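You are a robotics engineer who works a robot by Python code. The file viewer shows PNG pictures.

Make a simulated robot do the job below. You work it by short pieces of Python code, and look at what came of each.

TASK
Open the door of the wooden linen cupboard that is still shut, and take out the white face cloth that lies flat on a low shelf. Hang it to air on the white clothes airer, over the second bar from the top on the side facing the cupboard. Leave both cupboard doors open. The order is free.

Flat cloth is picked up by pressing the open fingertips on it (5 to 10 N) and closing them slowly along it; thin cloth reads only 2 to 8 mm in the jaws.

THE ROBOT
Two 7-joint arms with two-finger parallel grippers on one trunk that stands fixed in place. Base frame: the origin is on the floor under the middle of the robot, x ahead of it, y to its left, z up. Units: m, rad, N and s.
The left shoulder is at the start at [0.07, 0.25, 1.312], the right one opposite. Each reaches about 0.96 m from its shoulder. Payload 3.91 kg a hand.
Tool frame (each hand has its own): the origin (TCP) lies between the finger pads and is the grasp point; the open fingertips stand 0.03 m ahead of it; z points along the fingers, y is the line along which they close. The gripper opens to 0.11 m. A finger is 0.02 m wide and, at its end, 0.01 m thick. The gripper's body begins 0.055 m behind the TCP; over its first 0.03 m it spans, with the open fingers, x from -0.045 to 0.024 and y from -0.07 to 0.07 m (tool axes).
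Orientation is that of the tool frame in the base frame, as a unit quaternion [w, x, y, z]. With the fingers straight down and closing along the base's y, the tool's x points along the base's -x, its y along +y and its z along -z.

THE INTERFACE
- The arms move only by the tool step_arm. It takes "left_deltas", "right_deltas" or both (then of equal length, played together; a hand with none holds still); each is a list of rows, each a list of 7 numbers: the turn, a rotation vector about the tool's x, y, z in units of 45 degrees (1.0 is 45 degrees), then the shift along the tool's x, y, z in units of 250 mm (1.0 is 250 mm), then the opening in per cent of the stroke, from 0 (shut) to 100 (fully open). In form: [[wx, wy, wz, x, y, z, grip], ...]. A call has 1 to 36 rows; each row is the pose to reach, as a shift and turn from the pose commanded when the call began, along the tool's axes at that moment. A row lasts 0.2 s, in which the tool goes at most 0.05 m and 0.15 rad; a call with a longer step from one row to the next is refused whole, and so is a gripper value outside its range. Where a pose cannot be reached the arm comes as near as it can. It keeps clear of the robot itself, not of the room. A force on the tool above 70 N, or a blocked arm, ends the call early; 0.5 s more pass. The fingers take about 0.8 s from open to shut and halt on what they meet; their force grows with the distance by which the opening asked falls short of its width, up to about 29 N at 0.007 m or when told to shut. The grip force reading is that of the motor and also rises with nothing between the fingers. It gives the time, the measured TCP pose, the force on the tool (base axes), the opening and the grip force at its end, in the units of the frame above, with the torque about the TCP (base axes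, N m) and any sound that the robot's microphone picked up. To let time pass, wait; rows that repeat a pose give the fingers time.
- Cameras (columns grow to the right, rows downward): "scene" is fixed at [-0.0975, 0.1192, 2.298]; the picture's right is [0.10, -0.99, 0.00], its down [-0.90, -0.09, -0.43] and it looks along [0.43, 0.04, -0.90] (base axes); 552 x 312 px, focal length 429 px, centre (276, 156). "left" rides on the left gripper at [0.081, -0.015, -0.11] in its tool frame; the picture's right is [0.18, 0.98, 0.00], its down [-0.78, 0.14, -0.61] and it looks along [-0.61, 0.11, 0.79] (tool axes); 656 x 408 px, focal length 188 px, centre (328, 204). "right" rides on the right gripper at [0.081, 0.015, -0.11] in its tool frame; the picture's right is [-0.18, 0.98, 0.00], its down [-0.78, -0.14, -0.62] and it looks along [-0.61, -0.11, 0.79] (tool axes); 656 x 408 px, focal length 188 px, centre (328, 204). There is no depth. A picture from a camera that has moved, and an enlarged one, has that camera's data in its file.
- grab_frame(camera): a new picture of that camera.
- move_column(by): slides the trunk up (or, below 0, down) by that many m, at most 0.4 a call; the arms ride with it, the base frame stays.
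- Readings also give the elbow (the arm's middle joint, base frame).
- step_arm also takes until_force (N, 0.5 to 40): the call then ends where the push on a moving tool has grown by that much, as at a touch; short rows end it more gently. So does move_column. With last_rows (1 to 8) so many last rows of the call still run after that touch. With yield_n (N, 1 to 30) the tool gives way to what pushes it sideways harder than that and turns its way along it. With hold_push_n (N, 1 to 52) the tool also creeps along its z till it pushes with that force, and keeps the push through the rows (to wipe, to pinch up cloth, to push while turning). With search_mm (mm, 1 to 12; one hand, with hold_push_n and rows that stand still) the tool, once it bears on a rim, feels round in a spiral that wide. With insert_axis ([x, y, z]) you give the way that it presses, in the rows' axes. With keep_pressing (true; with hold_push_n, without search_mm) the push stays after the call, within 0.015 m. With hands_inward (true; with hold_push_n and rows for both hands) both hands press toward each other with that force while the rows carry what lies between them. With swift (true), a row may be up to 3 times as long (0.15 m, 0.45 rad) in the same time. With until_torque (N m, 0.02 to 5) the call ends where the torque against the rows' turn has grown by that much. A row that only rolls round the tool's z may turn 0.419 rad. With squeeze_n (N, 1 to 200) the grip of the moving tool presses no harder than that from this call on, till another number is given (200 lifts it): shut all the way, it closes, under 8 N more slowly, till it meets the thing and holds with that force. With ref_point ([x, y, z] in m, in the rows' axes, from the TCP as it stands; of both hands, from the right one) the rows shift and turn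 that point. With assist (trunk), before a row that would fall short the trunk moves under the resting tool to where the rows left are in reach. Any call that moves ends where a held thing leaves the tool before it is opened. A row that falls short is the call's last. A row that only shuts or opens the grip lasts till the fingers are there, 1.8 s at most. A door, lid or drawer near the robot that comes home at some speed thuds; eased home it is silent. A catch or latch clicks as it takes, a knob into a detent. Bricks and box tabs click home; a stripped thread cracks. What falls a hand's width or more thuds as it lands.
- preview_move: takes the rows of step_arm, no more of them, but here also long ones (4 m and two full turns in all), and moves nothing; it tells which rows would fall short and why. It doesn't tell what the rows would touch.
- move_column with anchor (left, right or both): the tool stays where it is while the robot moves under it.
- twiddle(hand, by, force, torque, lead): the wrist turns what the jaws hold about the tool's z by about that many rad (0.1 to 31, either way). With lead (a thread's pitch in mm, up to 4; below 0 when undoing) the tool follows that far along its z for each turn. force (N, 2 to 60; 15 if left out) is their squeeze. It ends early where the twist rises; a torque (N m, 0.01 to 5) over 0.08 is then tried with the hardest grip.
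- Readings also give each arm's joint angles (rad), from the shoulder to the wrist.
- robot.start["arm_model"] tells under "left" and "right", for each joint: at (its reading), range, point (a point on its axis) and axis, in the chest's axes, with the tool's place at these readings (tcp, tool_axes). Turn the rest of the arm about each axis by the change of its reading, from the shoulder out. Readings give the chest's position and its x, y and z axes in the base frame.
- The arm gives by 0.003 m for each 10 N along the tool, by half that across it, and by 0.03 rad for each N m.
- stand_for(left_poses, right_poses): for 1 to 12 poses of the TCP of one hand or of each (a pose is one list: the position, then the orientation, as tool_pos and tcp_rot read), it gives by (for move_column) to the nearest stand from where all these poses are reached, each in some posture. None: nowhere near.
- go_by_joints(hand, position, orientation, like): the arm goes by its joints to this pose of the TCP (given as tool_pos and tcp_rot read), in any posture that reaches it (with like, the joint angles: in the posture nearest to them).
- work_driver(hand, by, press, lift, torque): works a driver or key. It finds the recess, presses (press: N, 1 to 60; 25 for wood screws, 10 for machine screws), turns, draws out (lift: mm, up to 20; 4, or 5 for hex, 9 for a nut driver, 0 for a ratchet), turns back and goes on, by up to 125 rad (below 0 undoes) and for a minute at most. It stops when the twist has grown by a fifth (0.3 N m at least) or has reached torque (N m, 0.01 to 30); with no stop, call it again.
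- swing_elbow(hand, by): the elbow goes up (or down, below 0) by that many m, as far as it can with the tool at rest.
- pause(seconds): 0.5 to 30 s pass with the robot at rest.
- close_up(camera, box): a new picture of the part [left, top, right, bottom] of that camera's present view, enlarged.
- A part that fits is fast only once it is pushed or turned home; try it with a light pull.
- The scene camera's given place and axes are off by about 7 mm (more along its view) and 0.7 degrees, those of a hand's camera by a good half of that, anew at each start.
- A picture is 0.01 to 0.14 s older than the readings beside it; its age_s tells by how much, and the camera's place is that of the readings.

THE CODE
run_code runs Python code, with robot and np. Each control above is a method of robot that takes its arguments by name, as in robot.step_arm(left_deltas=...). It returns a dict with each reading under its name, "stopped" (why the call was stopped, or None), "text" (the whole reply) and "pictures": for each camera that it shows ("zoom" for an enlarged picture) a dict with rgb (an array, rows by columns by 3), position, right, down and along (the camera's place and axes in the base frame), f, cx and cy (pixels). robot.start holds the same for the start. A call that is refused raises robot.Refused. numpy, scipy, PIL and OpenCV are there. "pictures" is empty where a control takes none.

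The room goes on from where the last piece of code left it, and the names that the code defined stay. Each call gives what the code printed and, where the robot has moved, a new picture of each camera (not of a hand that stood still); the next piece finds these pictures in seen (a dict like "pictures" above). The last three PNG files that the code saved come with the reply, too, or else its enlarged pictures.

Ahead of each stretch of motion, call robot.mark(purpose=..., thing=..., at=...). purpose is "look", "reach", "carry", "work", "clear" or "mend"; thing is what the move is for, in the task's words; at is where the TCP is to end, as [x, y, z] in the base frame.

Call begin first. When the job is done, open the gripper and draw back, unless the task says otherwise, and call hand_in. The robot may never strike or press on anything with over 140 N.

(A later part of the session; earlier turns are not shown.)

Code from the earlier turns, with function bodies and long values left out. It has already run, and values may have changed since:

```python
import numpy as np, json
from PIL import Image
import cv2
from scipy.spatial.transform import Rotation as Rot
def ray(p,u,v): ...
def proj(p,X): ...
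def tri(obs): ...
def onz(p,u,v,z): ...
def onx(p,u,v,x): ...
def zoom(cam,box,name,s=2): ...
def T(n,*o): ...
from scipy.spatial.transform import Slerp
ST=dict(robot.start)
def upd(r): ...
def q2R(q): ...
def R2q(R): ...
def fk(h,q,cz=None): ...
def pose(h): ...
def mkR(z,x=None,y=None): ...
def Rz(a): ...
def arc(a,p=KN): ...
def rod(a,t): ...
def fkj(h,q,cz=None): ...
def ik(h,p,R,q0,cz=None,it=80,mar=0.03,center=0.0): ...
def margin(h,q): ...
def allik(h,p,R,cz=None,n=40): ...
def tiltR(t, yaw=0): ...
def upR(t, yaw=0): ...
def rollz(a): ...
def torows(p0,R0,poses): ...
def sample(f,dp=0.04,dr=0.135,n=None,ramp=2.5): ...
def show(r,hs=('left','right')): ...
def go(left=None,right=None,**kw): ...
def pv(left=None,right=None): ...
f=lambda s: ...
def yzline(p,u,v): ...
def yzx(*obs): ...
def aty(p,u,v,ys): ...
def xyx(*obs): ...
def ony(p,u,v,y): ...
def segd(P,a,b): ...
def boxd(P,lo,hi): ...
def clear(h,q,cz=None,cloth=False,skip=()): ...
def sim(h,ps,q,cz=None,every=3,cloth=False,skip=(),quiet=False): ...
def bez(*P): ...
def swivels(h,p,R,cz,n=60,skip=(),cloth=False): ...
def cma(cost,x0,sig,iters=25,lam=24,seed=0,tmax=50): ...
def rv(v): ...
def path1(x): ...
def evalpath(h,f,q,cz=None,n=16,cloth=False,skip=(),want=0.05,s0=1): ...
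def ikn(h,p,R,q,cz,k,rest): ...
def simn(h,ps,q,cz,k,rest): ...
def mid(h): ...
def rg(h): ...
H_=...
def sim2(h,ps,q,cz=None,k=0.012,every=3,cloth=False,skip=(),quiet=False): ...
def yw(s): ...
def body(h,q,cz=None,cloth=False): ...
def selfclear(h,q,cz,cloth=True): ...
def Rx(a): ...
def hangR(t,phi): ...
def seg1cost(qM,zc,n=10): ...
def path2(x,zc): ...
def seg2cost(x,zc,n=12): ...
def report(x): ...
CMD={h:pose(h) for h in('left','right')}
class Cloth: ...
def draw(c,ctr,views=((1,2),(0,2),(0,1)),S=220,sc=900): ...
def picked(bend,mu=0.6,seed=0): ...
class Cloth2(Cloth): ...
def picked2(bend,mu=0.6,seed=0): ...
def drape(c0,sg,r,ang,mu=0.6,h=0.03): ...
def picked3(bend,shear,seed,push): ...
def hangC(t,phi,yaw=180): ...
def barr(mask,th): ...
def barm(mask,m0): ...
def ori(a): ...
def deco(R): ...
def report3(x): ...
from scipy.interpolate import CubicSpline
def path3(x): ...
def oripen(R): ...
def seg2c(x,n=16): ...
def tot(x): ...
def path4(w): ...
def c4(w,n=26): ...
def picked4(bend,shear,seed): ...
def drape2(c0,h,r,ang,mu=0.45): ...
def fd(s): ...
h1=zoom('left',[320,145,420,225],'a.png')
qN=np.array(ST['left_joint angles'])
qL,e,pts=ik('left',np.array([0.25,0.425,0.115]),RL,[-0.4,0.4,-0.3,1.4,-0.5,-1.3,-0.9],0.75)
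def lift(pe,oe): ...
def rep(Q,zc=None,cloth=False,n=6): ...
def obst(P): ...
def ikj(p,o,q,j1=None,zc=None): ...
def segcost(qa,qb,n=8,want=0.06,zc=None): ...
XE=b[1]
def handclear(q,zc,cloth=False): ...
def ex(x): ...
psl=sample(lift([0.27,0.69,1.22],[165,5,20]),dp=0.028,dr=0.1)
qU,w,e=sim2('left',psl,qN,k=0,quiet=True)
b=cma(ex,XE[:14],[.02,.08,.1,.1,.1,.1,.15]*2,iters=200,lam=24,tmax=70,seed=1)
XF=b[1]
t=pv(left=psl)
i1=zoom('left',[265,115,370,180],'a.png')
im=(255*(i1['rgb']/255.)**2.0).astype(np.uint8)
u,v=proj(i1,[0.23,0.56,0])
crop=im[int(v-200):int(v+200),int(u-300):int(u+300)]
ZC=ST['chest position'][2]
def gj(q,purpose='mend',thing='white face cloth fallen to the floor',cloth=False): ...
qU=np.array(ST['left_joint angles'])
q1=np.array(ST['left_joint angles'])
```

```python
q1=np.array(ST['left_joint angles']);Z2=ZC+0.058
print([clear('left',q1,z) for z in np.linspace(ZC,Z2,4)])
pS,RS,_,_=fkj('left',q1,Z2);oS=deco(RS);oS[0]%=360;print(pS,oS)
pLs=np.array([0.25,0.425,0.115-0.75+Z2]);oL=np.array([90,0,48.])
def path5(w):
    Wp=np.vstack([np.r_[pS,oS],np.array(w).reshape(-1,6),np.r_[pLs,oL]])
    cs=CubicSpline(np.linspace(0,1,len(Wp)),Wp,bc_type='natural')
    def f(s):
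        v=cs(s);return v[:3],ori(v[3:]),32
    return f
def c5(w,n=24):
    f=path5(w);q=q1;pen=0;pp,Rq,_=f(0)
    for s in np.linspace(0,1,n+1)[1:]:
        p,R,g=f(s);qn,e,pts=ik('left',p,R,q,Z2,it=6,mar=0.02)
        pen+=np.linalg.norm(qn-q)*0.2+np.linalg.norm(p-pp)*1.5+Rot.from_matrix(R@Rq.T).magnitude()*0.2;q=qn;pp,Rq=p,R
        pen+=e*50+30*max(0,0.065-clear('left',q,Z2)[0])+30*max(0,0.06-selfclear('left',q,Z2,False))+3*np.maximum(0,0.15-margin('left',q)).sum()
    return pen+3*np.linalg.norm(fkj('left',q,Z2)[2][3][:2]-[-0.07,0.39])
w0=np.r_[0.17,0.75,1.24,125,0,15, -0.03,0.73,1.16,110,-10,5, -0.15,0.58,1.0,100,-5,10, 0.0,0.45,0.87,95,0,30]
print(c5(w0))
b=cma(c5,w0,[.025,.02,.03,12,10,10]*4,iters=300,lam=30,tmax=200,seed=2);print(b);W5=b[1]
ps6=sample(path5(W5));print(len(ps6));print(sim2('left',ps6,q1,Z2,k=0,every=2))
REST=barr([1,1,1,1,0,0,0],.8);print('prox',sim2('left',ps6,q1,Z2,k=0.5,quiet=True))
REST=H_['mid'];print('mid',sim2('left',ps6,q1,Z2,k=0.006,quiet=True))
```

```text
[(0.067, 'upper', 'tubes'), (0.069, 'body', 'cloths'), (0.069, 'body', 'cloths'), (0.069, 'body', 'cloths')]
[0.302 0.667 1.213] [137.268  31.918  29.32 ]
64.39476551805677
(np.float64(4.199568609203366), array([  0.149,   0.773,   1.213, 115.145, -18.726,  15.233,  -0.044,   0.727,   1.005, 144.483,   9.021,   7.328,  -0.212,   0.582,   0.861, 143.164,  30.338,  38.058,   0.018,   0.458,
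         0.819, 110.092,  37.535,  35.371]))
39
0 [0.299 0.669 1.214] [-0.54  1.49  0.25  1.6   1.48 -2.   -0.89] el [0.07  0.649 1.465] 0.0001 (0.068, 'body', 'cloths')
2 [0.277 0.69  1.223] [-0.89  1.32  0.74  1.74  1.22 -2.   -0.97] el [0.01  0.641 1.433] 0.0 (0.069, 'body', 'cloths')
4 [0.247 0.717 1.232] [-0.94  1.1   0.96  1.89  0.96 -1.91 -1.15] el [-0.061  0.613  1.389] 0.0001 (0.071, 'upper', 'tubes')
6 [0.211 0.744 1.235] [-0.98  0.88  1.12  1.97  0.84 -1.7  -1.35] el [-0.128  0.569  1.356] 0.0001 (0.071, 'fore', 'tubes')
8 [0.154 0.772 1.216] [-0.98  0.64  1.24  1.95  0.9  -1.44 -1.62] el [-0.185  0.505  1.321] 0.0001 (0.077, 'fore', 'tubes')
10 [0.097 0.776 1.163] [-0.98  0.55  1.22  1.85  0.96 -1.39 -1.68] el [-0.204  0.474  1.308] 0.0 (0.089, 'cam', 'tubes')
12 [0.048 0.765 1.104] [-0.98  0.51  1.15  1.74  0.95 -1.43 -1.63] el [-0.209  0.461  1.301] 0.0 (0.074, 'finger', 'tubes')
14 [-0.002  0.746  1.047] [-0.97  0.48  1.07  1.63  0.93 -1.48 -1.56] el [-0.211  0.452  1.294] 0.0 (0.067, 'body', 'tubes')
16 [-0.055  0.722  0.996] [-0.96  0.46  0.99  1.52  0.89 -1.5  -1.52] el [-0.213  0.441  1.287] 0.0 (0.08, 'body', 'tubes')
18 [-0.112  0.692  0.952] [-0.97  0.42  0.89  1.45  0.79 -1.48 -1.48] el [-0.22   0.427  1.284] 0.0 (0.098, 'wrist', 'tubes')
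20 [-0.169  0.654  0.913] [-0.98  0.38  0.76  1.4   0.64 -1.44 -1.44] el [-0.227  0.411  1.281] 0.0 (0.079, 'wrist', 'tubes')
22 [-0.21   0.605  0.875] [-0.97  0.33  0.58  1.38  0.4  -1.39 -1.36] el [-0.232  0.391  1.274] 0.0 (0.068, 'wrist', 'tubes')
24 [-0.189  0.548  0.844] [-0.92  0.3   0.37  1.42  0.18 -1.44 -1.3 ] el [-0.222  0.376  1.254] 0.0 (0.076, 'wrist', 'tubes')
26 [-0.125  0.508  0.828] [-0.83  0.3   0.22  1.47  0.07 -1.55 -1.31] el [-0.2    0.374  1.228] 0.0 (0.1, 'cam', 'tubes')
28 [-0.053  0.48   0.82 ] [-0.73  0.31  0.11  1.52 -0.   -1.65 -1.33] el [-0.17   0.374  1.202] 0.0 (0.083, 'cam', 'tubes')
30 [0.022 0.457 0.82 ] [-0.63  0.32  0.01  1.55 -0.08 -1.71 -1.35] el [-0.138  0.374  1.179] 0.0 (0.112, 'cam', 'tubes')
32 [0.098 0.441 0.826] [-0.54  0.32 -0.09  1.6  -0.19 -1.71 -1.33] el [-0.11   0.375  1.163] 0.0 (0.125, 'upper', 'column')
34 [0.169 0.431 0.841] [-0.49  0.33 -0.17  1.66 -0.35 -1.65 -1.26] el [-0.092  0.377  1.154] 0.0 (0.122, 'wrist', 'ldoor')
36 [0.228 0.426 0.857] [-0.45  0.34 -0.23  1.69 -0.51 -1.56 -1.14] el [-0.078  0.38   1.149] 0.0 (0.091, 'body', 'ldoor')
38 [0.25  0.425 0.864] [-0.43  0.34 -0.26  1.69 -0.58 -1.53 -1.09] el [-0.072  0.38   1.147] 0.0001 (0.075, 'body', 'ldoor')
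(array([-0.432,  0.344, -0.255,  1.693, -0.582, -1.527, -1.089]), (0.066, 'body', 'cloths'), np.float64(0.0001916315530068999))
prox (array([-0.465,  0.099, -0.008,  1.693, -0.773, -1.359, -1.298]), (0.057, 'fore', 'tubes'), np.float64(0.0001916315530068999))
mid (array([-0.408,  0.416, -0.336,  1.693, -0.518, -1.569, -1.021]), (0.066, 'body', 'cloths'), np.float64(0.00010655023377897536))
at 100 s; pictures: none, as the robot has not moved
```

```python
robot.mark(purpose='mend',thing='white face cloth fallen to the floor',at=[float(v) for v in pS])
r=upd(robot.move_column(by=0.058));show(r,['left']);CMD={h:pose(h) for h in('left','right')}
f5=path5(W5);off=CMD['left'][0]-pS;print(off)
sm=0.11
ps=sample(lambda s:(f5(sm*s)[0]+off*(1-s),f5(sm*s)[1],32),ramp=1.5);print(len(ps))
qp=sim2('left',ps,ST['left_joint angles'],k=0,every=1)[0]
t=pv(left=ps)
if 'short' not in t:
    robot.mark(purpose='mend',thing='white face cloth fallen to the floor',at=[float(v) for v in ps[-1][0]])
    r=go(left=ps)
    ps7=sample(lambda s:f5(sm+(1-sm)*s));print(len(ps7));print(sim2('left',ps7,ST['left_joint angles'],k=0,every=3))
```

```text
t 101.0 stopped None
left tool_pos=[0.3046, 0.6669, 1.212] tcp_rot=[-0.327, 0.403, 0.84, -0.16] force=[0.2, 0.0, 0.3] wrist_torque=[-0.01, -0.01, 0.0] grip_width=0.0351 finger_force=0.1 joint angles=[-0.646, 1.564, 0.267, 1.578, 1.573, -1.932, -0.888] elbow=[0.085, 0.6492, 1.4905]
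chest [0.0053, -0.0005, 1.4997] [-0.935, 0.005]
[]
[ 0.002  0.    -0.001]
7
0 [0.3   0.671 1.214] [-0.61  1.48  0.32  1.6   1.46 -1.99 -0.9 ] el [0.069 0.649 1.464] 0.0 (0.068, 'body', 'cloths')
1 [0.286 0.684 1.219] [-0.85  1.38  0.65  1.69  1.3  -2.   -0.94] el [0.032 0.645 1.445] 0.0 (0.067, 'body', 'cloths')
2 [0.272 0.696 1.224] [-0.88  1.26  0.78  1.77  1.15 -2.   -1.01] el [-0.003  0.636  1.42 ] 0.0001 (0.073, 'body', 'cloths')
3 [0.258 0.708 1.229] [-0.91  1.16  0.88  1.84  1.02 -1.96 -1.09] el [-0.037  0.623  1.4  ] 0.0001 (0.069, 'upper', 'tubes')
4 [0.243 0.721 1.233] [-0.94  1.06  0.98  1.9   0.92 -1.89 -1.18] el [-0.07   0.607  1.383] 0.0 (0.071, 'upper', 'tubes')
5 [0.226 0.734 1.235] [-0.96  0.95  1.06  1.95  0.86 -1.8  -1.28] el [-0.102  0.587  1.367] 0.0 (0.075, 'fore', 'tubes')
6 [0.22  0.738 1.235] [-0.97  0.92  1.09  1.96  0.85 -1.76 -1.31] el [-0.112  0.579  1.362] 0.0 (0.072, 'fore', 'tubes')
every row is in reach
t 103.1 stopped None
left tool_pos=[0.2217, 0.7356, 1.2353] tcp_rot=[-0.148, 0.49, 0.849, 0.129] force=[-0.7, -0.4, -0.4] wrist_torque=[0.01, -0.02, -0.01] grip_width=0.0351 finger_force=0.1 joint angles=[-0.939, 0.909, 1.08, 1.969, 0.836, -1.775, -1.321] elbow=[-0.1119, 0.5743, 1.3561]
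chest [0.0016, -0.0008, 1.4989] [-0.935, 0.005]
["left joints allow a turn about the tool's z of: [1.745, -4.538]"]
33
0 [0.216 0.741 1.236] [-0.94  0.9   1.09  1.96  0.83 -1.75 -1.34] el [-0.118  0.573  1.352] 0.0002 (0.068, 'fore', 'tubes')
3 [0.141 0.774 1.207] [-0.95  0.61  1.24  1.93  0.91 -1.43 -1.66] el [-0.188  0.494  1.309] 0.0 (0.077, 'fore', 'tubes')
6 [0.061 0.769 1.12 ] [-0.95  0.51  1.18  1.77  0.94 -1.44 -1.66] el [-0.205  0.462  1.296] 0.0 (0.075, 'finger', 'tubes')
9 [-0.016  0.74   1.033] [-0.94  0.47  1.06  1.6   0.9  -1.51 -1.56] el [-0.209  0.446  1.285] 0.0 (0.067, 'body', 'tubes')
12 [-0.101  0.698  0.961] [-0.94  0.42  0.93  1.46  0.79 -1.5  -1.5 ] el [-0.217  0.426  1.278] 0.0 (0.101, 'body', 'tubes')
15 [-0.186  0.64   0.901] [-0.96  0.35  0.73  1.39  0.55 -1.43 -1.44] el [-0.229  0.4    1.275] 0.0 (0.073, 'wrist', 'tubes')
18 [-0.197  0.555  0.847] [-0.92  0.29  0.42  1.41  0.18 -1.43 -1.32] el [-0.225  0.371  1.254] 0.0 (0.074, 'wrist', 'tubes')
21 [-0.097  0.496  0.824] [-0.79  0.29  0.19  1.49  0.02 -1.59 -1.34] el [-0.19   0.367  1.215] 0.0 (0.088, 'cam', 'tubes')
24 [0.016 0.459 0.819] [-0.63  0.3   0.03  1.55 -0.09 -1.71 -1.37] el [-0.142  0.368  1.178] 0.0 (0.109, 'cam', 'tubes')
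27 [0.132 0.435 0.832] [-0.51  0.31 -0.11  1.63 -0.28 -1.69 -1.32] el [-0.102  0.369  1.156] 0.0 (0.124, 'upper', 'column')
30 [0.227 0.426 0.857] [-0.45  0.32 -0.22  1.69 -0.53 -1.55 -1.16] el [-0.081  0.373  1.148] 0.0 (0.091, 'body', 'ldoor')
32 [0.25  0.425 0.864] [-0.43  0.33 -0.24  1.69 -0.6  -1.52 -1.11] el [-0.075  0.374  1.146] 0.0001 (0.075, 'body', 'ldoor')
(array([-0.433,  0.327, -0.237,  1.69 , -0.595, -1.516, -1.106]), (0.067, 'body', 'tubes'), np.float64(0.00016741405095870867))
at 103 s; pictures: scene, right, left
```

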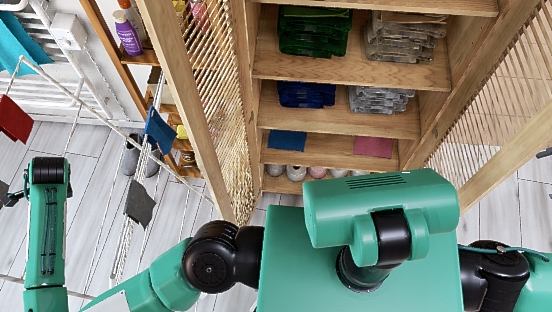

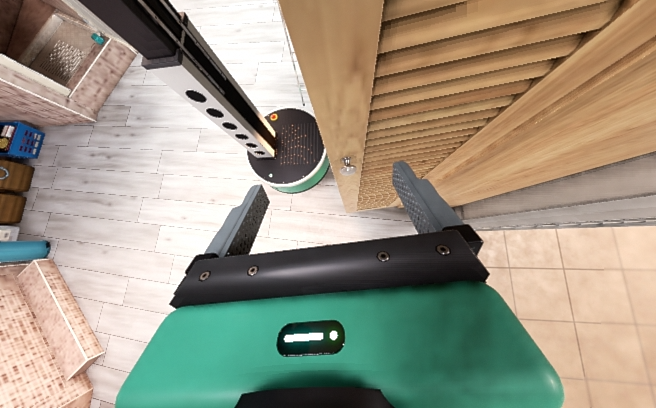

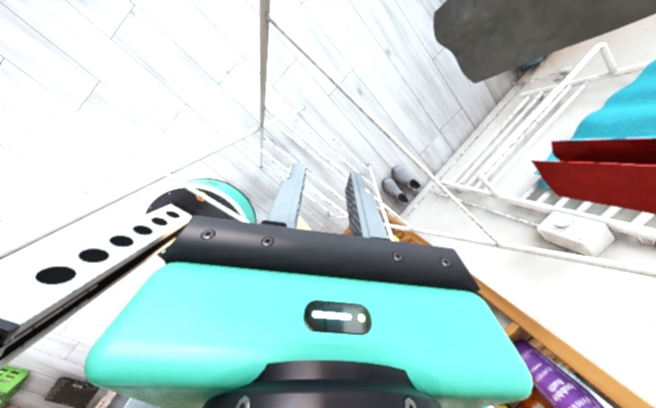

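```python
pLs=np.array([0.22,0.425,0.864]);f5=path5(W5)
ps7=sample(lambda s:f5(sm+(1-sm)*s));q,w,e=sim2('left',ps7,ST['left_joint angles'],k=0,quiet=True);print(len(ps7),w,e)
t=pv(left=ps7)
if 'short' not in t and w[0]>0.05:
    robot.mark(purpose='mend',thing='white face cloth fallen to the floor',at=[float(v) for v in pLs])
    r=go(left=ps7)
    q=np.array(ST['left_joint angles']);cl=[clear('left',q,z) for z in np.linspace(1.5,0.81,8)];print(cl)
    if r['stopped'] is None and min(cl)[0]>0.04:
        robot.mark(purpose='mend',thing='white face cloth fallen to the floor',at=[0.22,0.425,0.175])
        r=upd(robot.move_column(by=-0.39))
        if r['stopped'] is None:
            j1=zoom('left',[228,60,428,230],'a.png')
            r=upd(robot.move_column(by=-0.30))
            j2=zoom('left',[178,0,478,220],'b.png')
        show(r);CMD={h:pose(h) for h in('left','right')}
```

```text
33 (0.067, 'body', 'tubes') 0.00016606378696350406
every row is in reach
t 110.6 stopped None
left tool_pos=[0.2196, 0.4245, 0.8647] tcp_rot=[-0.289, 0.644, 0.647, 0.288] force=[-0.1, 0.1, 0.3] wrist_torque=[0.0, 0.03, -0.01] grip_width=0.0351 finger_force=0.0 joint angles=[-0.532, 0.225, -0.12, 1.735, -0.691, -1.429, -1.168] elbow=[-0.1123, 0.3374, 1.152]
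chest [0.0014, -0.0031, 1.4979] [-0.935, 0.005]
["left joints allow a turn about the tool's z of: [3.316, -1.745]"]
[(0.108, 'body', 'ldoor'), (0.108, 'body', 'ldoor'), (0.108, 'body', 'ldoor'), (0.108, 'body', 'ldoor'), (0.108, 'body', 'ldoor'), (0.108, 'body', 'ldoor'), (0.108, 'body', 'ldoor'), (0.064, 'wrist', 'base')]
t 120.0 stopped None
left tool_pos=[0.2191, 0.4257, 0.1756] tcp_rot=[-0.289, 0.645, 0.647, 0.287] force=[0.1, 0.5, 0.2] wrist_torque=[-0.01, -0.06, -0.03] grip_width=0.0351 finger_force=0.1 joint angles=[-0.534, 0.22, -0.115, 1.737, -0.695, -1.424, -1.171] elbow=[-0.1104, 0.3342, 0.462]
right tool_pos=[0.4184, -0.5713, 0.5697] tcp_rot=[-0.303, 0.607, 0.685, 0.268] force=[-0.5, 0.6, 0.0] wrist_torque=[0.02, 0.02, 0.0] grip_width=0.1072 finger_force=0.0 joint angles=[0.894, 1.583, -1.196, 1.475, -0.73, 1.536, -1.95] elbow=[0.0851, -0.6498, 0.804]
chest [0.0006, -0.0011, 0.8094] [-0.245, 0.695]
[]
at 120 s; pictures: scene, right, left, a.png, b.png
```

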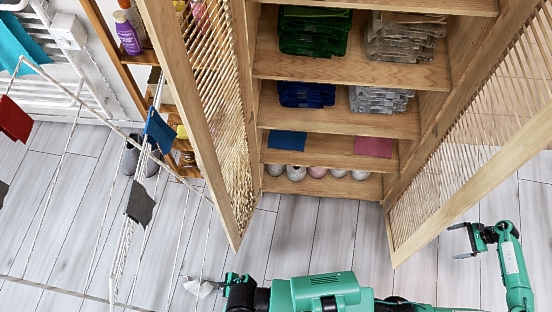

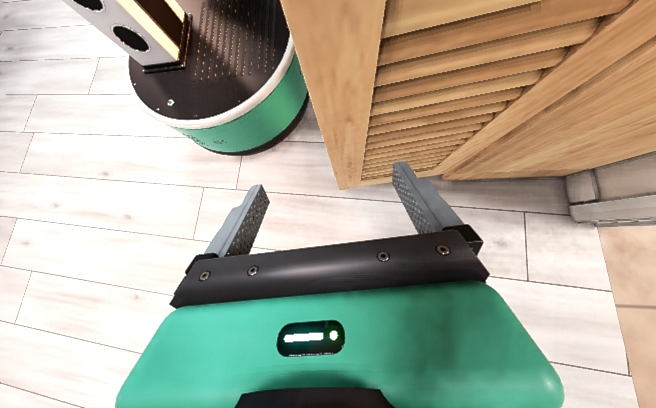

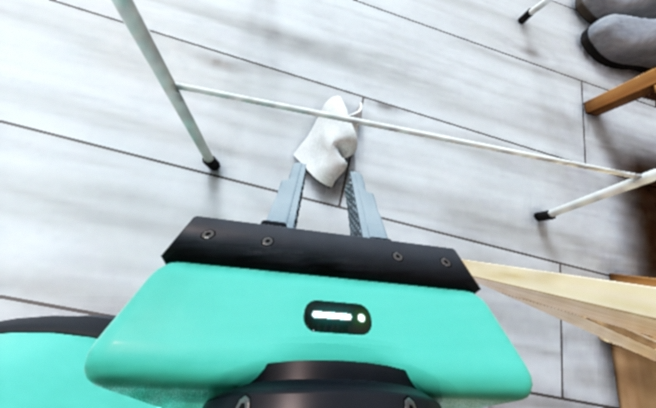

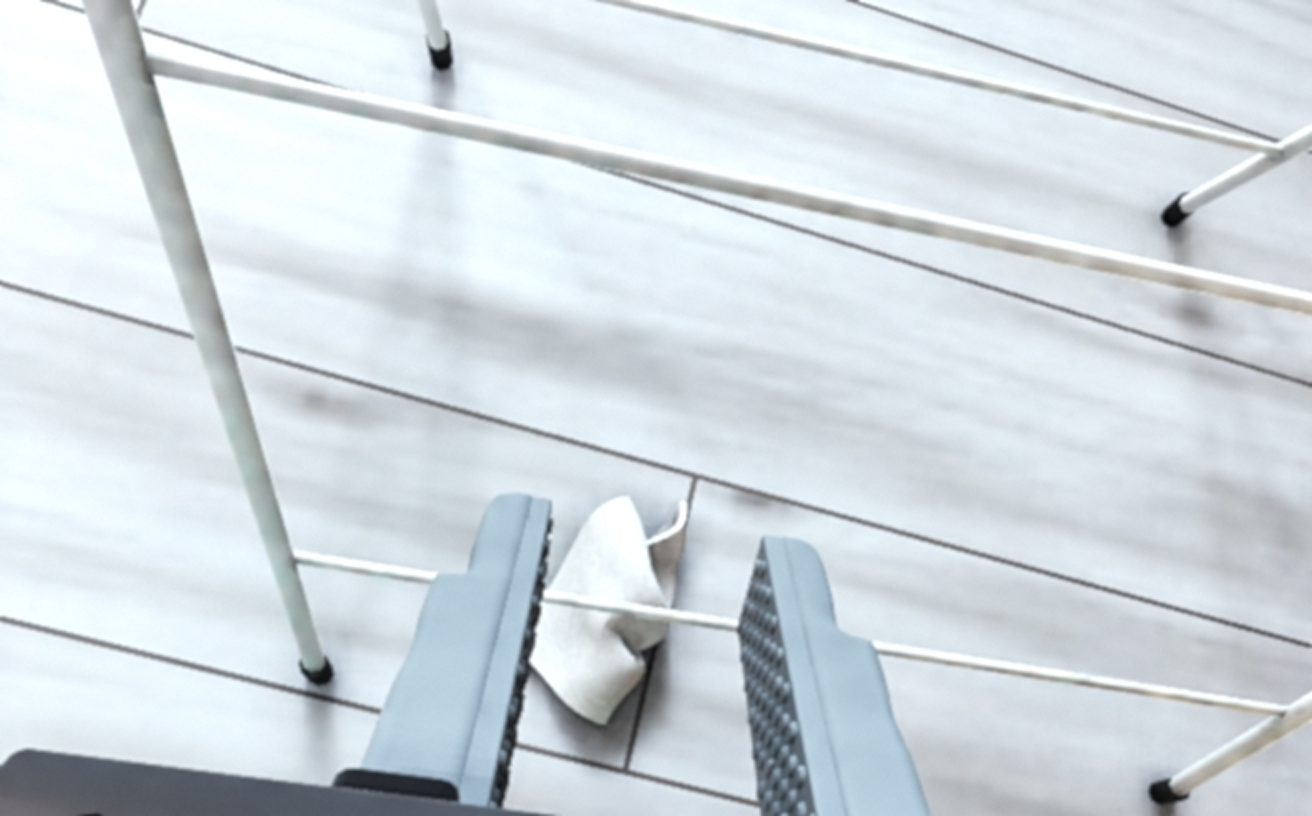

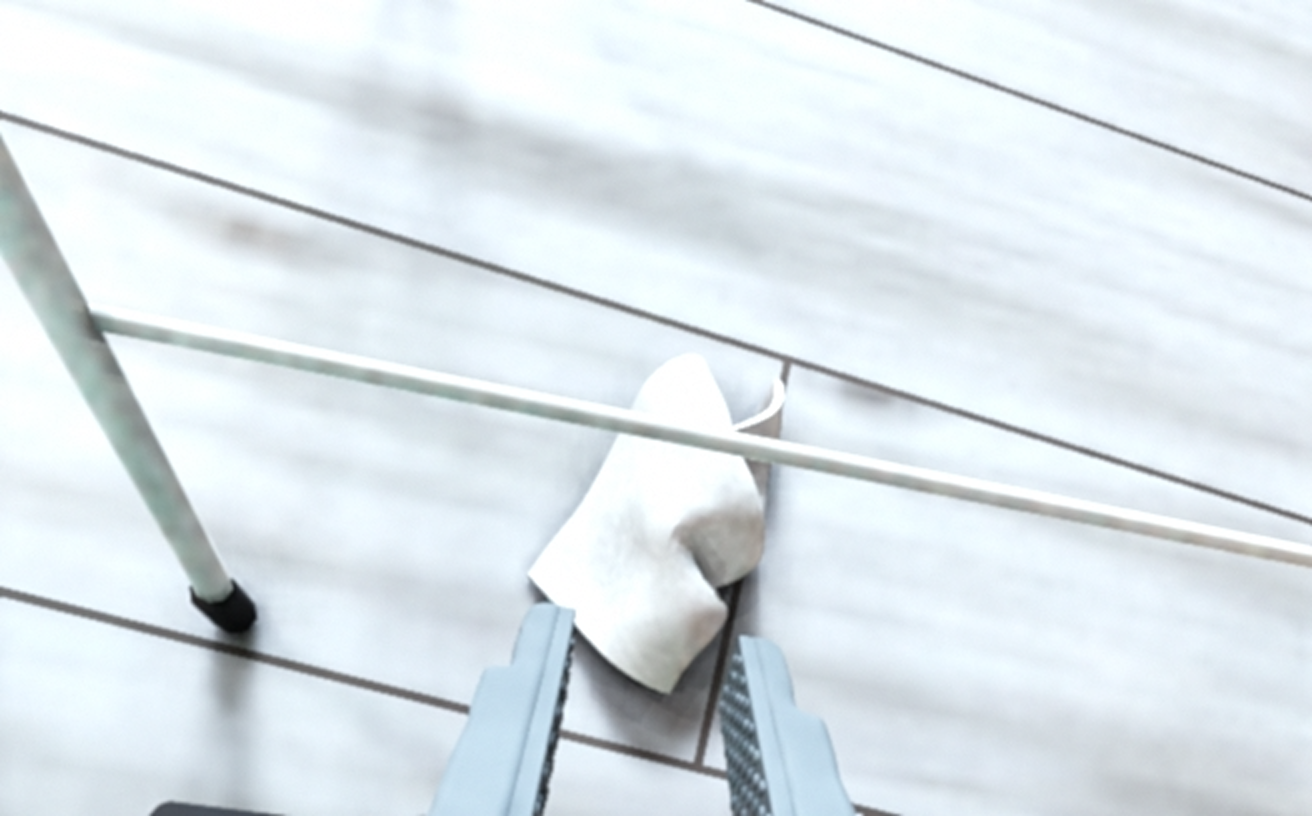

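```python
j3=zoom('left',[275,88,385,198],'a.png')
Image.fromarray((255*(j3['rgb']/255.)**3.0).astype(np.uint8)).save('a.png')
j4=zoom('scene',[160,262,252,312],'b.png')
Image.fromarray((255*(j4['rgb']/255.)**1.6).astype(np.uint8)).save('b.png')
T('corner1',(j2,528,573),(i1,538,285),(h1,622,330))
T('near tip',(j2,667,693),(i1,463,425),(j1,603,725))
T('far corner',(j2,780,378),(i1,762,462),(h1,780,523))
T('top corner',(j2,697,354),(i1,738,389),(h1,777,455))
T('dimple',(j2,677,530),(i1,558,398))
T('lobe',(j2,762,560),(i1,607,477))
print('bar',yzx((j2,400,375),(j1,370,568)),yzx((j2,400,375),(h1,625,250)),'foot',onz(j2,232,618,0.008))
```

```text
corner1 [0.173 0.531 0.004] [0.004 0.004 0.002]
near tip [0.241 0.48  0.01 ] [0.003 0.004 0.003]
far corner [0.277 0.644 0.019] [0.003 0.003 0.   ]
top corner [0.236 0.635 0.034] [0.006 0.004 0.002]
dimple [0.233 0.539 0.05 ] [0.003 0.003]
lobe [0.279 0.556 0.005] [0.002 0.002]
bar (array([0.529, 0.127]), [-0.0, 0.0]) (array([0.532, 0.122]), [-0.0, 0.0]) foot [0.05  0.486 0.008]
at 120 s; pictures: a.png, b.png
```

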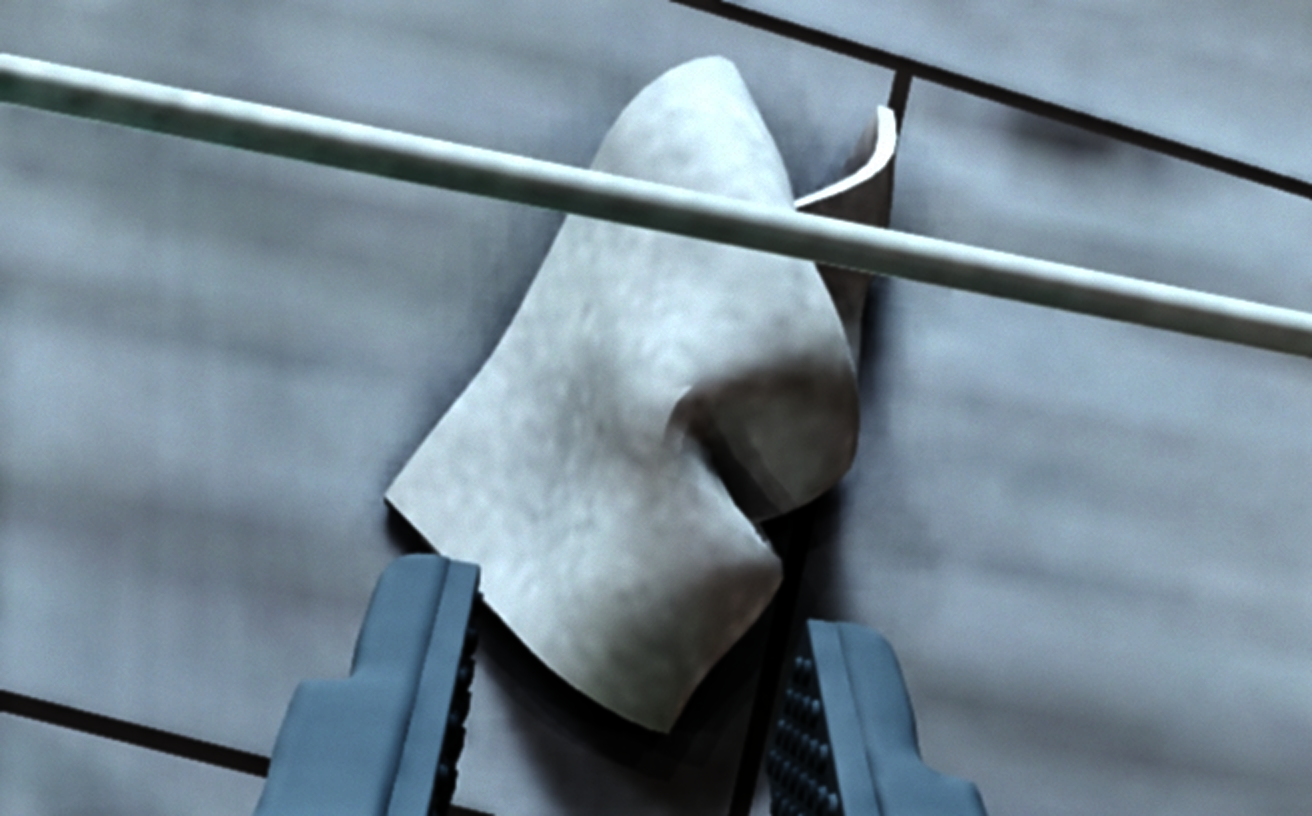

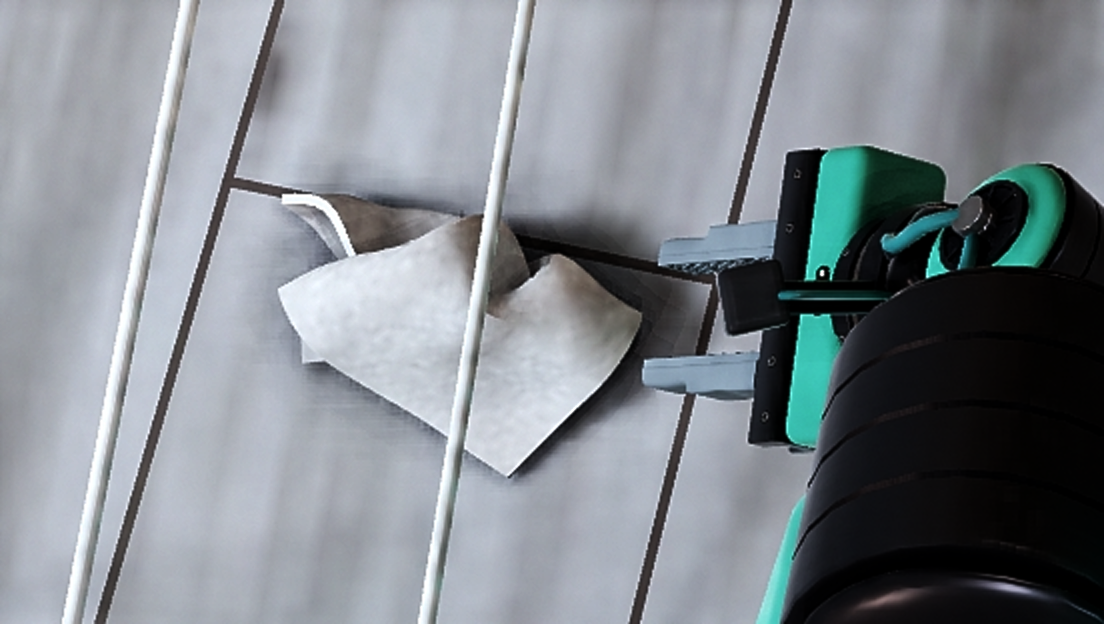

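```python
RF=ori([100,0,54]);TE=np.array([-0.009,0,0.029]);CF=np.array([0.191,0.535,0.003])
PF=CF-RF@TE;PH=PF+np.array([0.001,-0.004,0.028]);print(PF)
p0,R0=CMD['left'];sl=Slerp([0,1],Rot.from_matrix([R0,RF]))
B=bez(p0,[0.21,0.43,0.08],[0.2,0.47,0.062],PH)
ps=sample(lambda s:(B(s),sl(s).as_matrix(),32-4*s),dp=0.028,ramp=2)
q,w,e=sim2('left',ps+[(PF,RF,28)],ST['left_joint angles'],k=0,every=1)
t=pv(left=ps+[(PF,RF,28)])
if 'short' not in t and w[0]>0.015:
    robot.mark(purpose='mend',thing='white face cloth fallen to the floor',at=[float(v) for v in PH])
    r=go(left=ps)
    k4=zoom('left',[258,80,438,220],'a.png')
    Image.fromarray((255*(k4['rgb']/255.)**2.5).astype(np.uint8)).save('a.png')
```

```text
[0.194 0.517 0.027]
0 [0.218 0.426 0.169] [-0.52  0.22 -0.12  1.7  -0.7  -1.42 -1.16] el [-0.109  0.333  0.46 ] 0.0001 (0.058, 'wrist', 'base')
1 [0.216 0.428 0.148] [-0.49  0.21 -0.12  1.62 -0.71 -1.39 -1.12] el [-0.101  0.329  0.455] 0.0 (0.043, 'wrist', 'base')
2 [0.213 0.434 0.121] [-0.46  0.2  -0.12  1.51 -0.73 -1.35 -1.06] el [-0.088  0.325  0.448] 0.0 (0.031, 'wrist', 'base')
3 [0.209 0.445 0.096] [-0.42  0.19 -0.11  1.4  -0.75 -1.31 -1.  ] el [-0.074  0.323  0.442] 0.0 (0.031, 'wrist', 'base')
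4 [0.204 0.462 0.075] [-0.38  0.19 -0.1   1.29 -0.76 -1.28 -0.95] el [-0.06   0.325  0.437] 0.0 (0.035, 'fore', 'base')
5 [0.199 0.486 0.062] [-0.34  0.21 -0.08  1.2  -0.76 -1.25 -0.91] el [-0.046  0.331  0.434] 0.0 (0.045, 'fore', 'base')
6 [0.196 0.506 0.056] [-0.32  0.22 -0.06  1.15 -0.75 -1.23 -0.89] el [-0.038  0.337  0.433] 0.0 (0.053, 'body', 'bars')
7 [0.195 0.513 0.055] [-0.32  0.23 -0.05  1.13 -0.75 -1.23 -0.88] el [-0.035  0.339  0.433] 0.0001 (0.046, 'body', 'bars')
8 [0.194 0.517 0.027] [-0.25  0.22 -0.07  0.98 -0.77 -1.16 -0.81] el [-0.011  0.337  0.427] 0.0 (0.038, 'cam', 'bars')
every row is in reach
t 123.0 stopped None
left tool_pos=[0.1973, 0.5144, 0.055] tcp_rot=[-0.347, 0.575, 0.681, 0.293] force=[-0.3, 0.3, -0.7] wrist_torque=[0.02, 0.02, 0.0] grip_width=0.0314 finger_force=0.1 joint angles=[-0.325, 0.234, -0.061, 1.145, -0.747, -1.223, -0.88] elbow=[-0.035, 0.3433, 0.4321]
chest [0.0008, -0.001, 0.8094] [-0.245, 0.695]
["left joints allow a turn about the tool's z of: [2.793, -1.571]"]
at 123 s; pictures: scene, left, a.png
```

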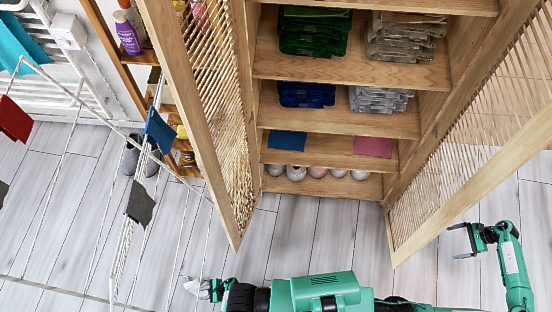

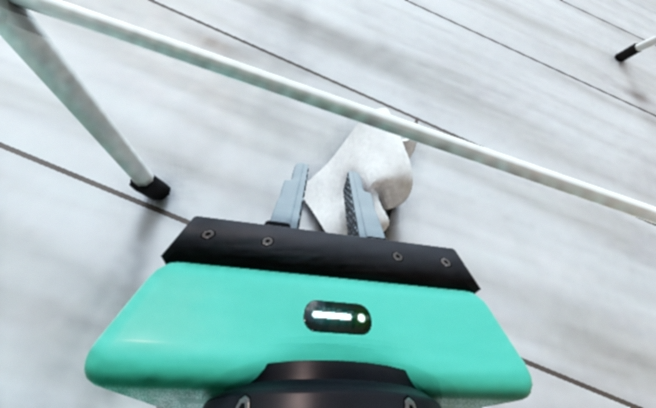

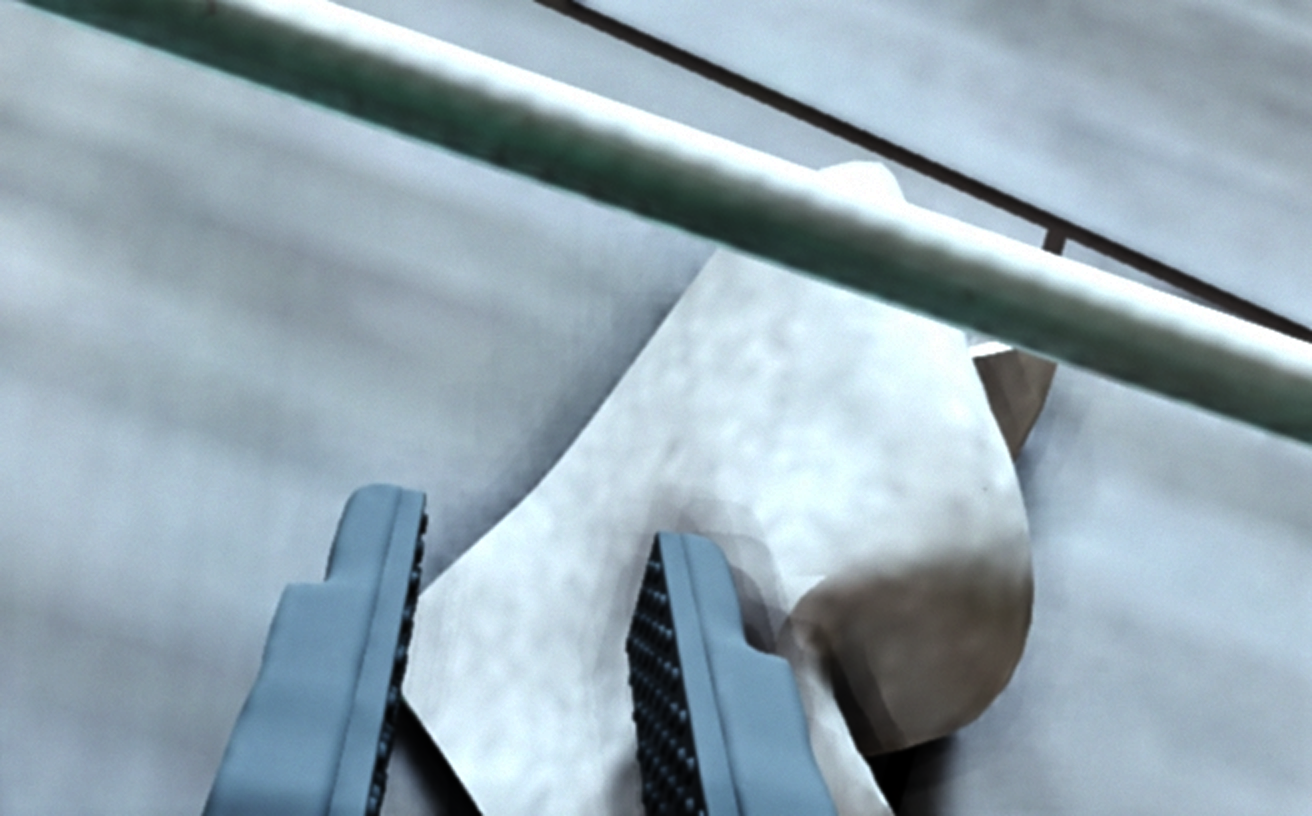

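```python
T('corner',(k4,369,644),(j3,386,496));print(onz(k4,369,644,0.004),onz(k4,369,644,0.012))
T('dimple',(k4,795,630),(j3,672,425))
p,R=pose('left')
for y in(-0.0157,0.0157):
    e_=p+R@[-0.009,y,0.029];print(e_,proj(k4,e_),proj(k4,[e_[0],e_[1],0.004]))
```

```text
corner [ 0.168  0.532 -0.002] [0. 0.]
[0.168 0.53  0.004] [0.169 0.527 0.012]
dimple [0.228 0.534 0.053] [0. 0.]
[0.179 0.53  0.031] [433.007 608.837] [425.02  664.162]
[0.21  0.535 0.031] [633.197 639.226] [599.384 689.624]
at 123 s; pictures: none, as the robot has not moved
```

```python
p0,R0=pose('left');CMD['left']=(p0,R0)
tg=p0+np.array([-0.004,0.002,0])
ps=[(np.array([tg[0],tg[1],z]),R0,28) for z in[0.048,0.043,0.038,0.034]+list(np.arange(0.032,0.0159,-0.002))]
robot.mark(purpose='mend',thing='white face cloth fallen to the floor',at=[float(tg[0]),float(tg[1]),0.027])
r=go(left=ps,until_force=4)
k5=zoom('left',[258,80,438,220],'a.png')
Image.fromarray((255*(k5['rgb']/255.)**2.5).astype(np.uint8)).save('a.png')
```

```text
t 125.2 stopped stopped in row 8 (left hand): the force on the tool changed by as much as was asked; the commanded pose now lies on the row's line, as far along as the tool got
left tool_pos=[0.1939, 0.5134, 0.0308] tcp_rot=[-0.346, 0.573, 0.682, 0.296] force=[0.7, -0.5, 1.5] wrist_torque=[0.01, -0.05, -0.03] grip_width=0.0306 finger_force=0.0 joint angles=[-0.271, 0.223, -0.077, 1.012, -0.775, -1.173, -0.808] elbow=[-0.0141, 0.3376, 0.4286]
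chest [0.0008, -0.0011, 0.8094] [-0.245, 0.695]
["left joints allow a turn about the tool's z of: [2.618, -1.571]", "stopped in row 8 (left hand): the force on the tool changed by as much as was asked; the commanded pose now lies on the row's line, as far along as the tool got"]
at 125 s; pictures: scene, left, a.png
```

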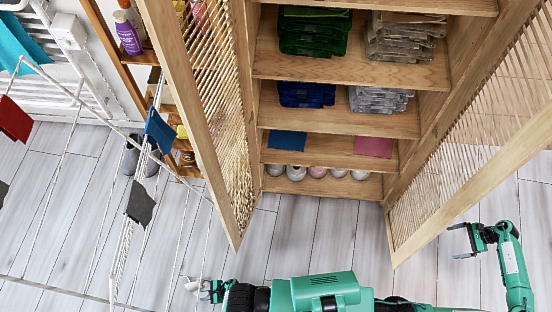

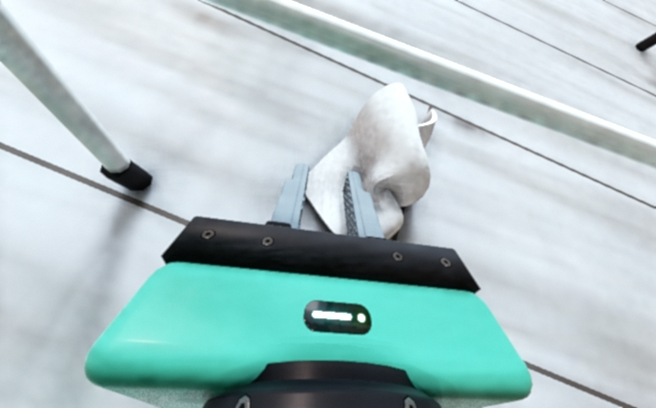

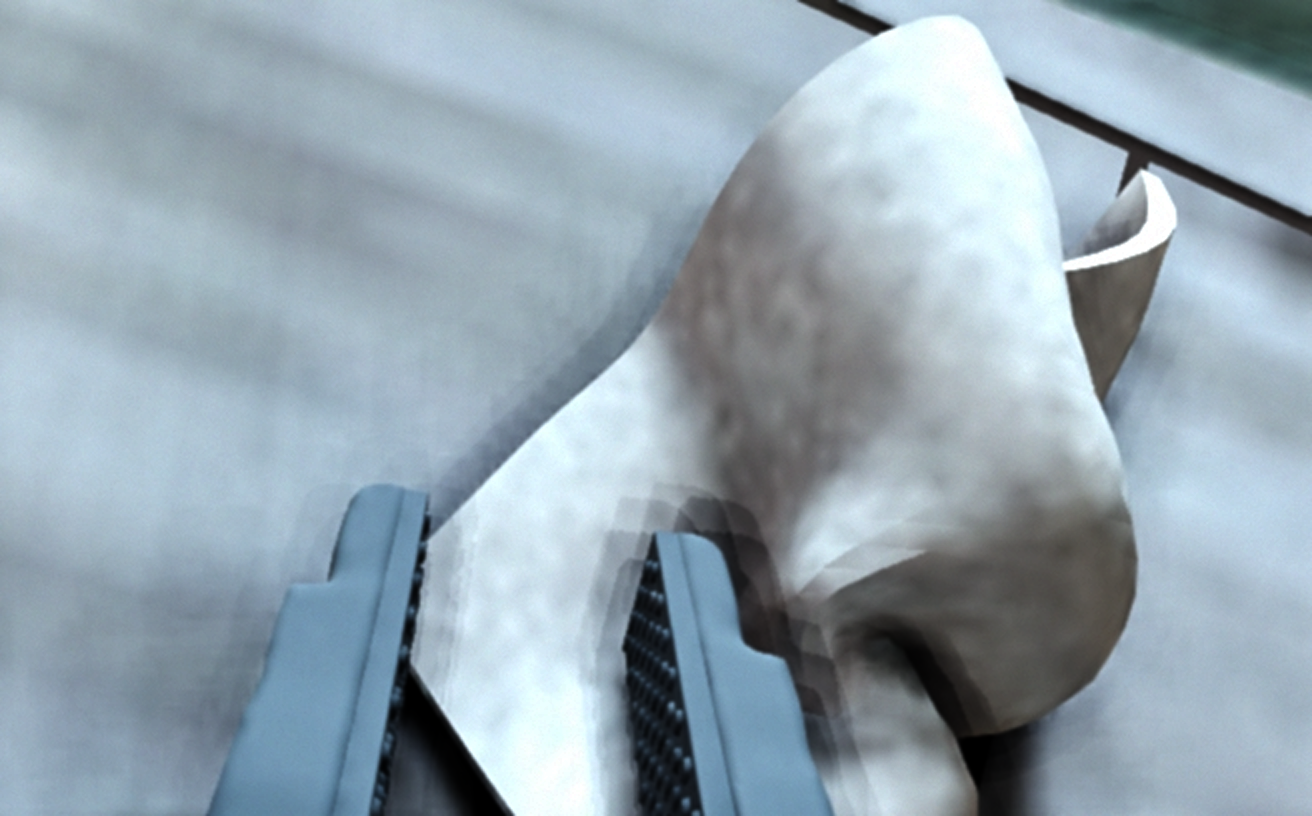

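```python
p0,R0=CMD['left']
ps=[(p0,R0,28)]*5+[(p0,R0,float(g)) for g in np.linspace(25,0,9)]+[(p0,R0,0)]
robot.mark(purpose='mend',thing='white face cloth fallen to the floor',at=[float(v) for v in p0])
r=go(left=ps,hold_push_n=7.5,insert_axis=[float(v) for v in R0.T@np.array([0,0,-1.])])
k6=zoom('left',[258,80,438,220],'a.png')
Image.fromarray((255*(k6['rgb']/255.)**2.5).astype(np.uint8)).save('a.png')
```

```text
t 133.4 stopped None
left tool_pos=[0.1959, 0.5133, 0.0299] tcp_rot=[-0.347, 0.573, 0.681, 0.296] force=[2.2, 0.6, 6.4] wrist_torque=[0.14, -0.07, 0.0] grip_width=0.0002 finger_force=11.6 joint angles=[-0.262, 0.223, -0.08, 0.998, -0.778, -1.171, -0.803] elbow=[-0.0114, 0.3378, 0.4279]
chest [0.0007, -0.0014, 0.8094] [-0.245, 0.695]
["left joints allow a turn about the tool's z of: [2.618, -1.571]"]
at 133 s; pictures: scene, left, a.png
```

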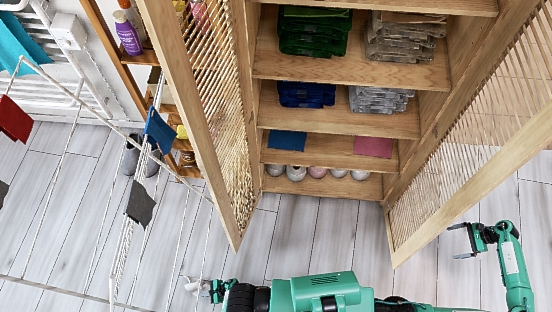

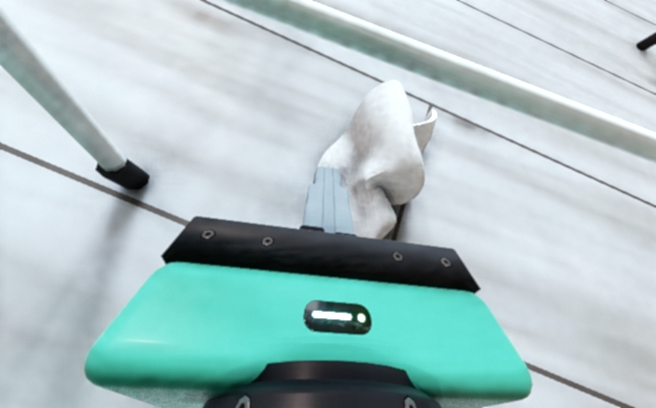

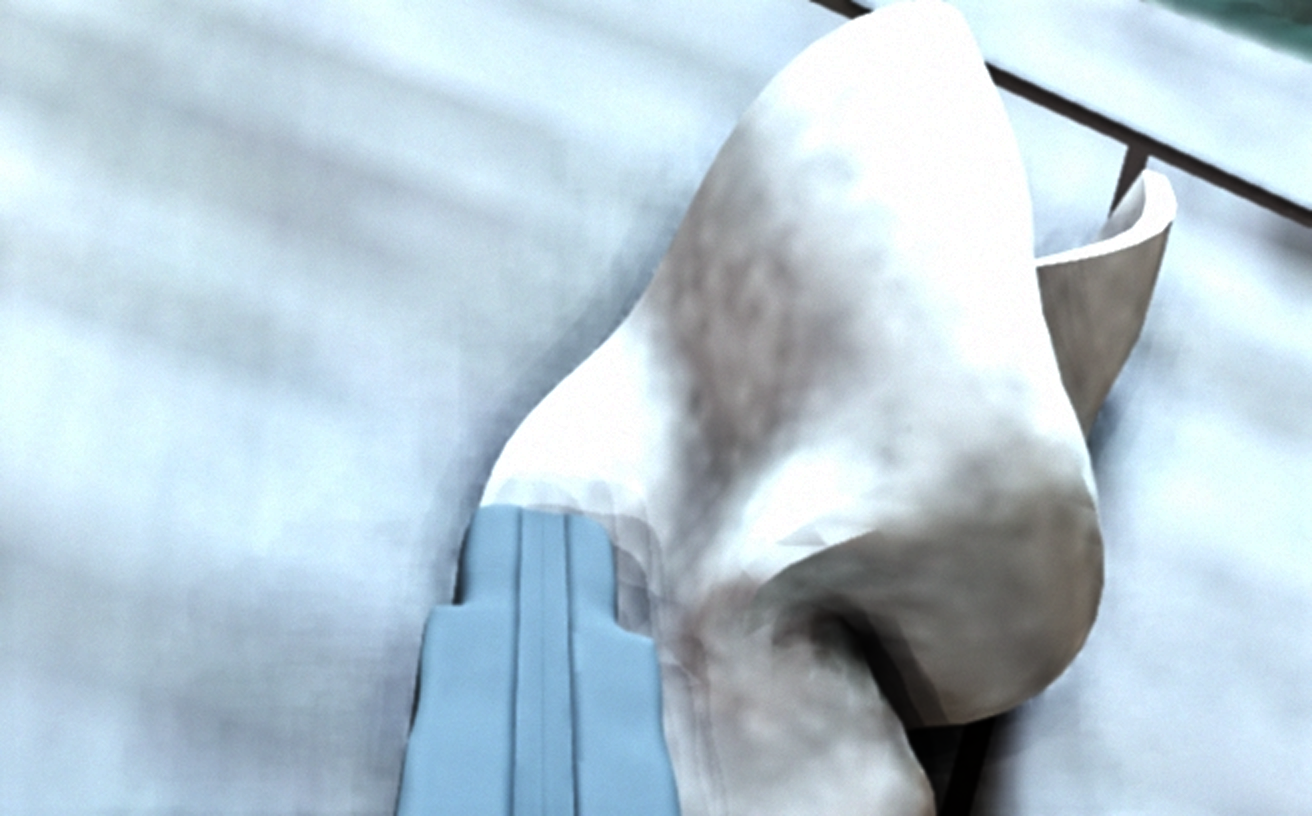

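```python
p0,R0=pose('left');CMD['left']=(p0,R0)
ps=[(p0+np.array([0,-0.004,0.026])*s,R0,0) for s in(0.25,0.65,1)]
robot.mark(purpose='mend',thing='white face cloth fallen to the floor',at=[float(v) for v in ps[-1][0]])
r=go(left=ps)
k7=zoom('left',[258,90,438,230],'a.png')
Image.fromarray((255*(k7['rgb']/255.)**2.5).astype(np.uint8)).save('a.png')
k8=zoom('scene',[160,262,252,312],'b.png')
```

```text
t 134.5 stopped None
left tool_pos=[0.1959, 0.5079, 0.053] tcp_rot=[-0.346, 0.573, 0.684, 0.292] force=[-0.6, 0.8, -0.7] wrist_torque=[0.02, -0.02, -0.01] grip_width=0.0002 finger_force=11.5 joint angles=[-0.323, 0.229, -0.065, 1.138, -0.749, -1.227, -0.869] elbow=[-0.0343, 0.3386, 0.4347]
chest [0.0008, -0.001, 0.8094] [-0.245, 0.695]
["left joints allow a turn about the tool's z of: [2.793, -1.396]"]
at 134 s; pictures: scene, left, a.png, b.png
```

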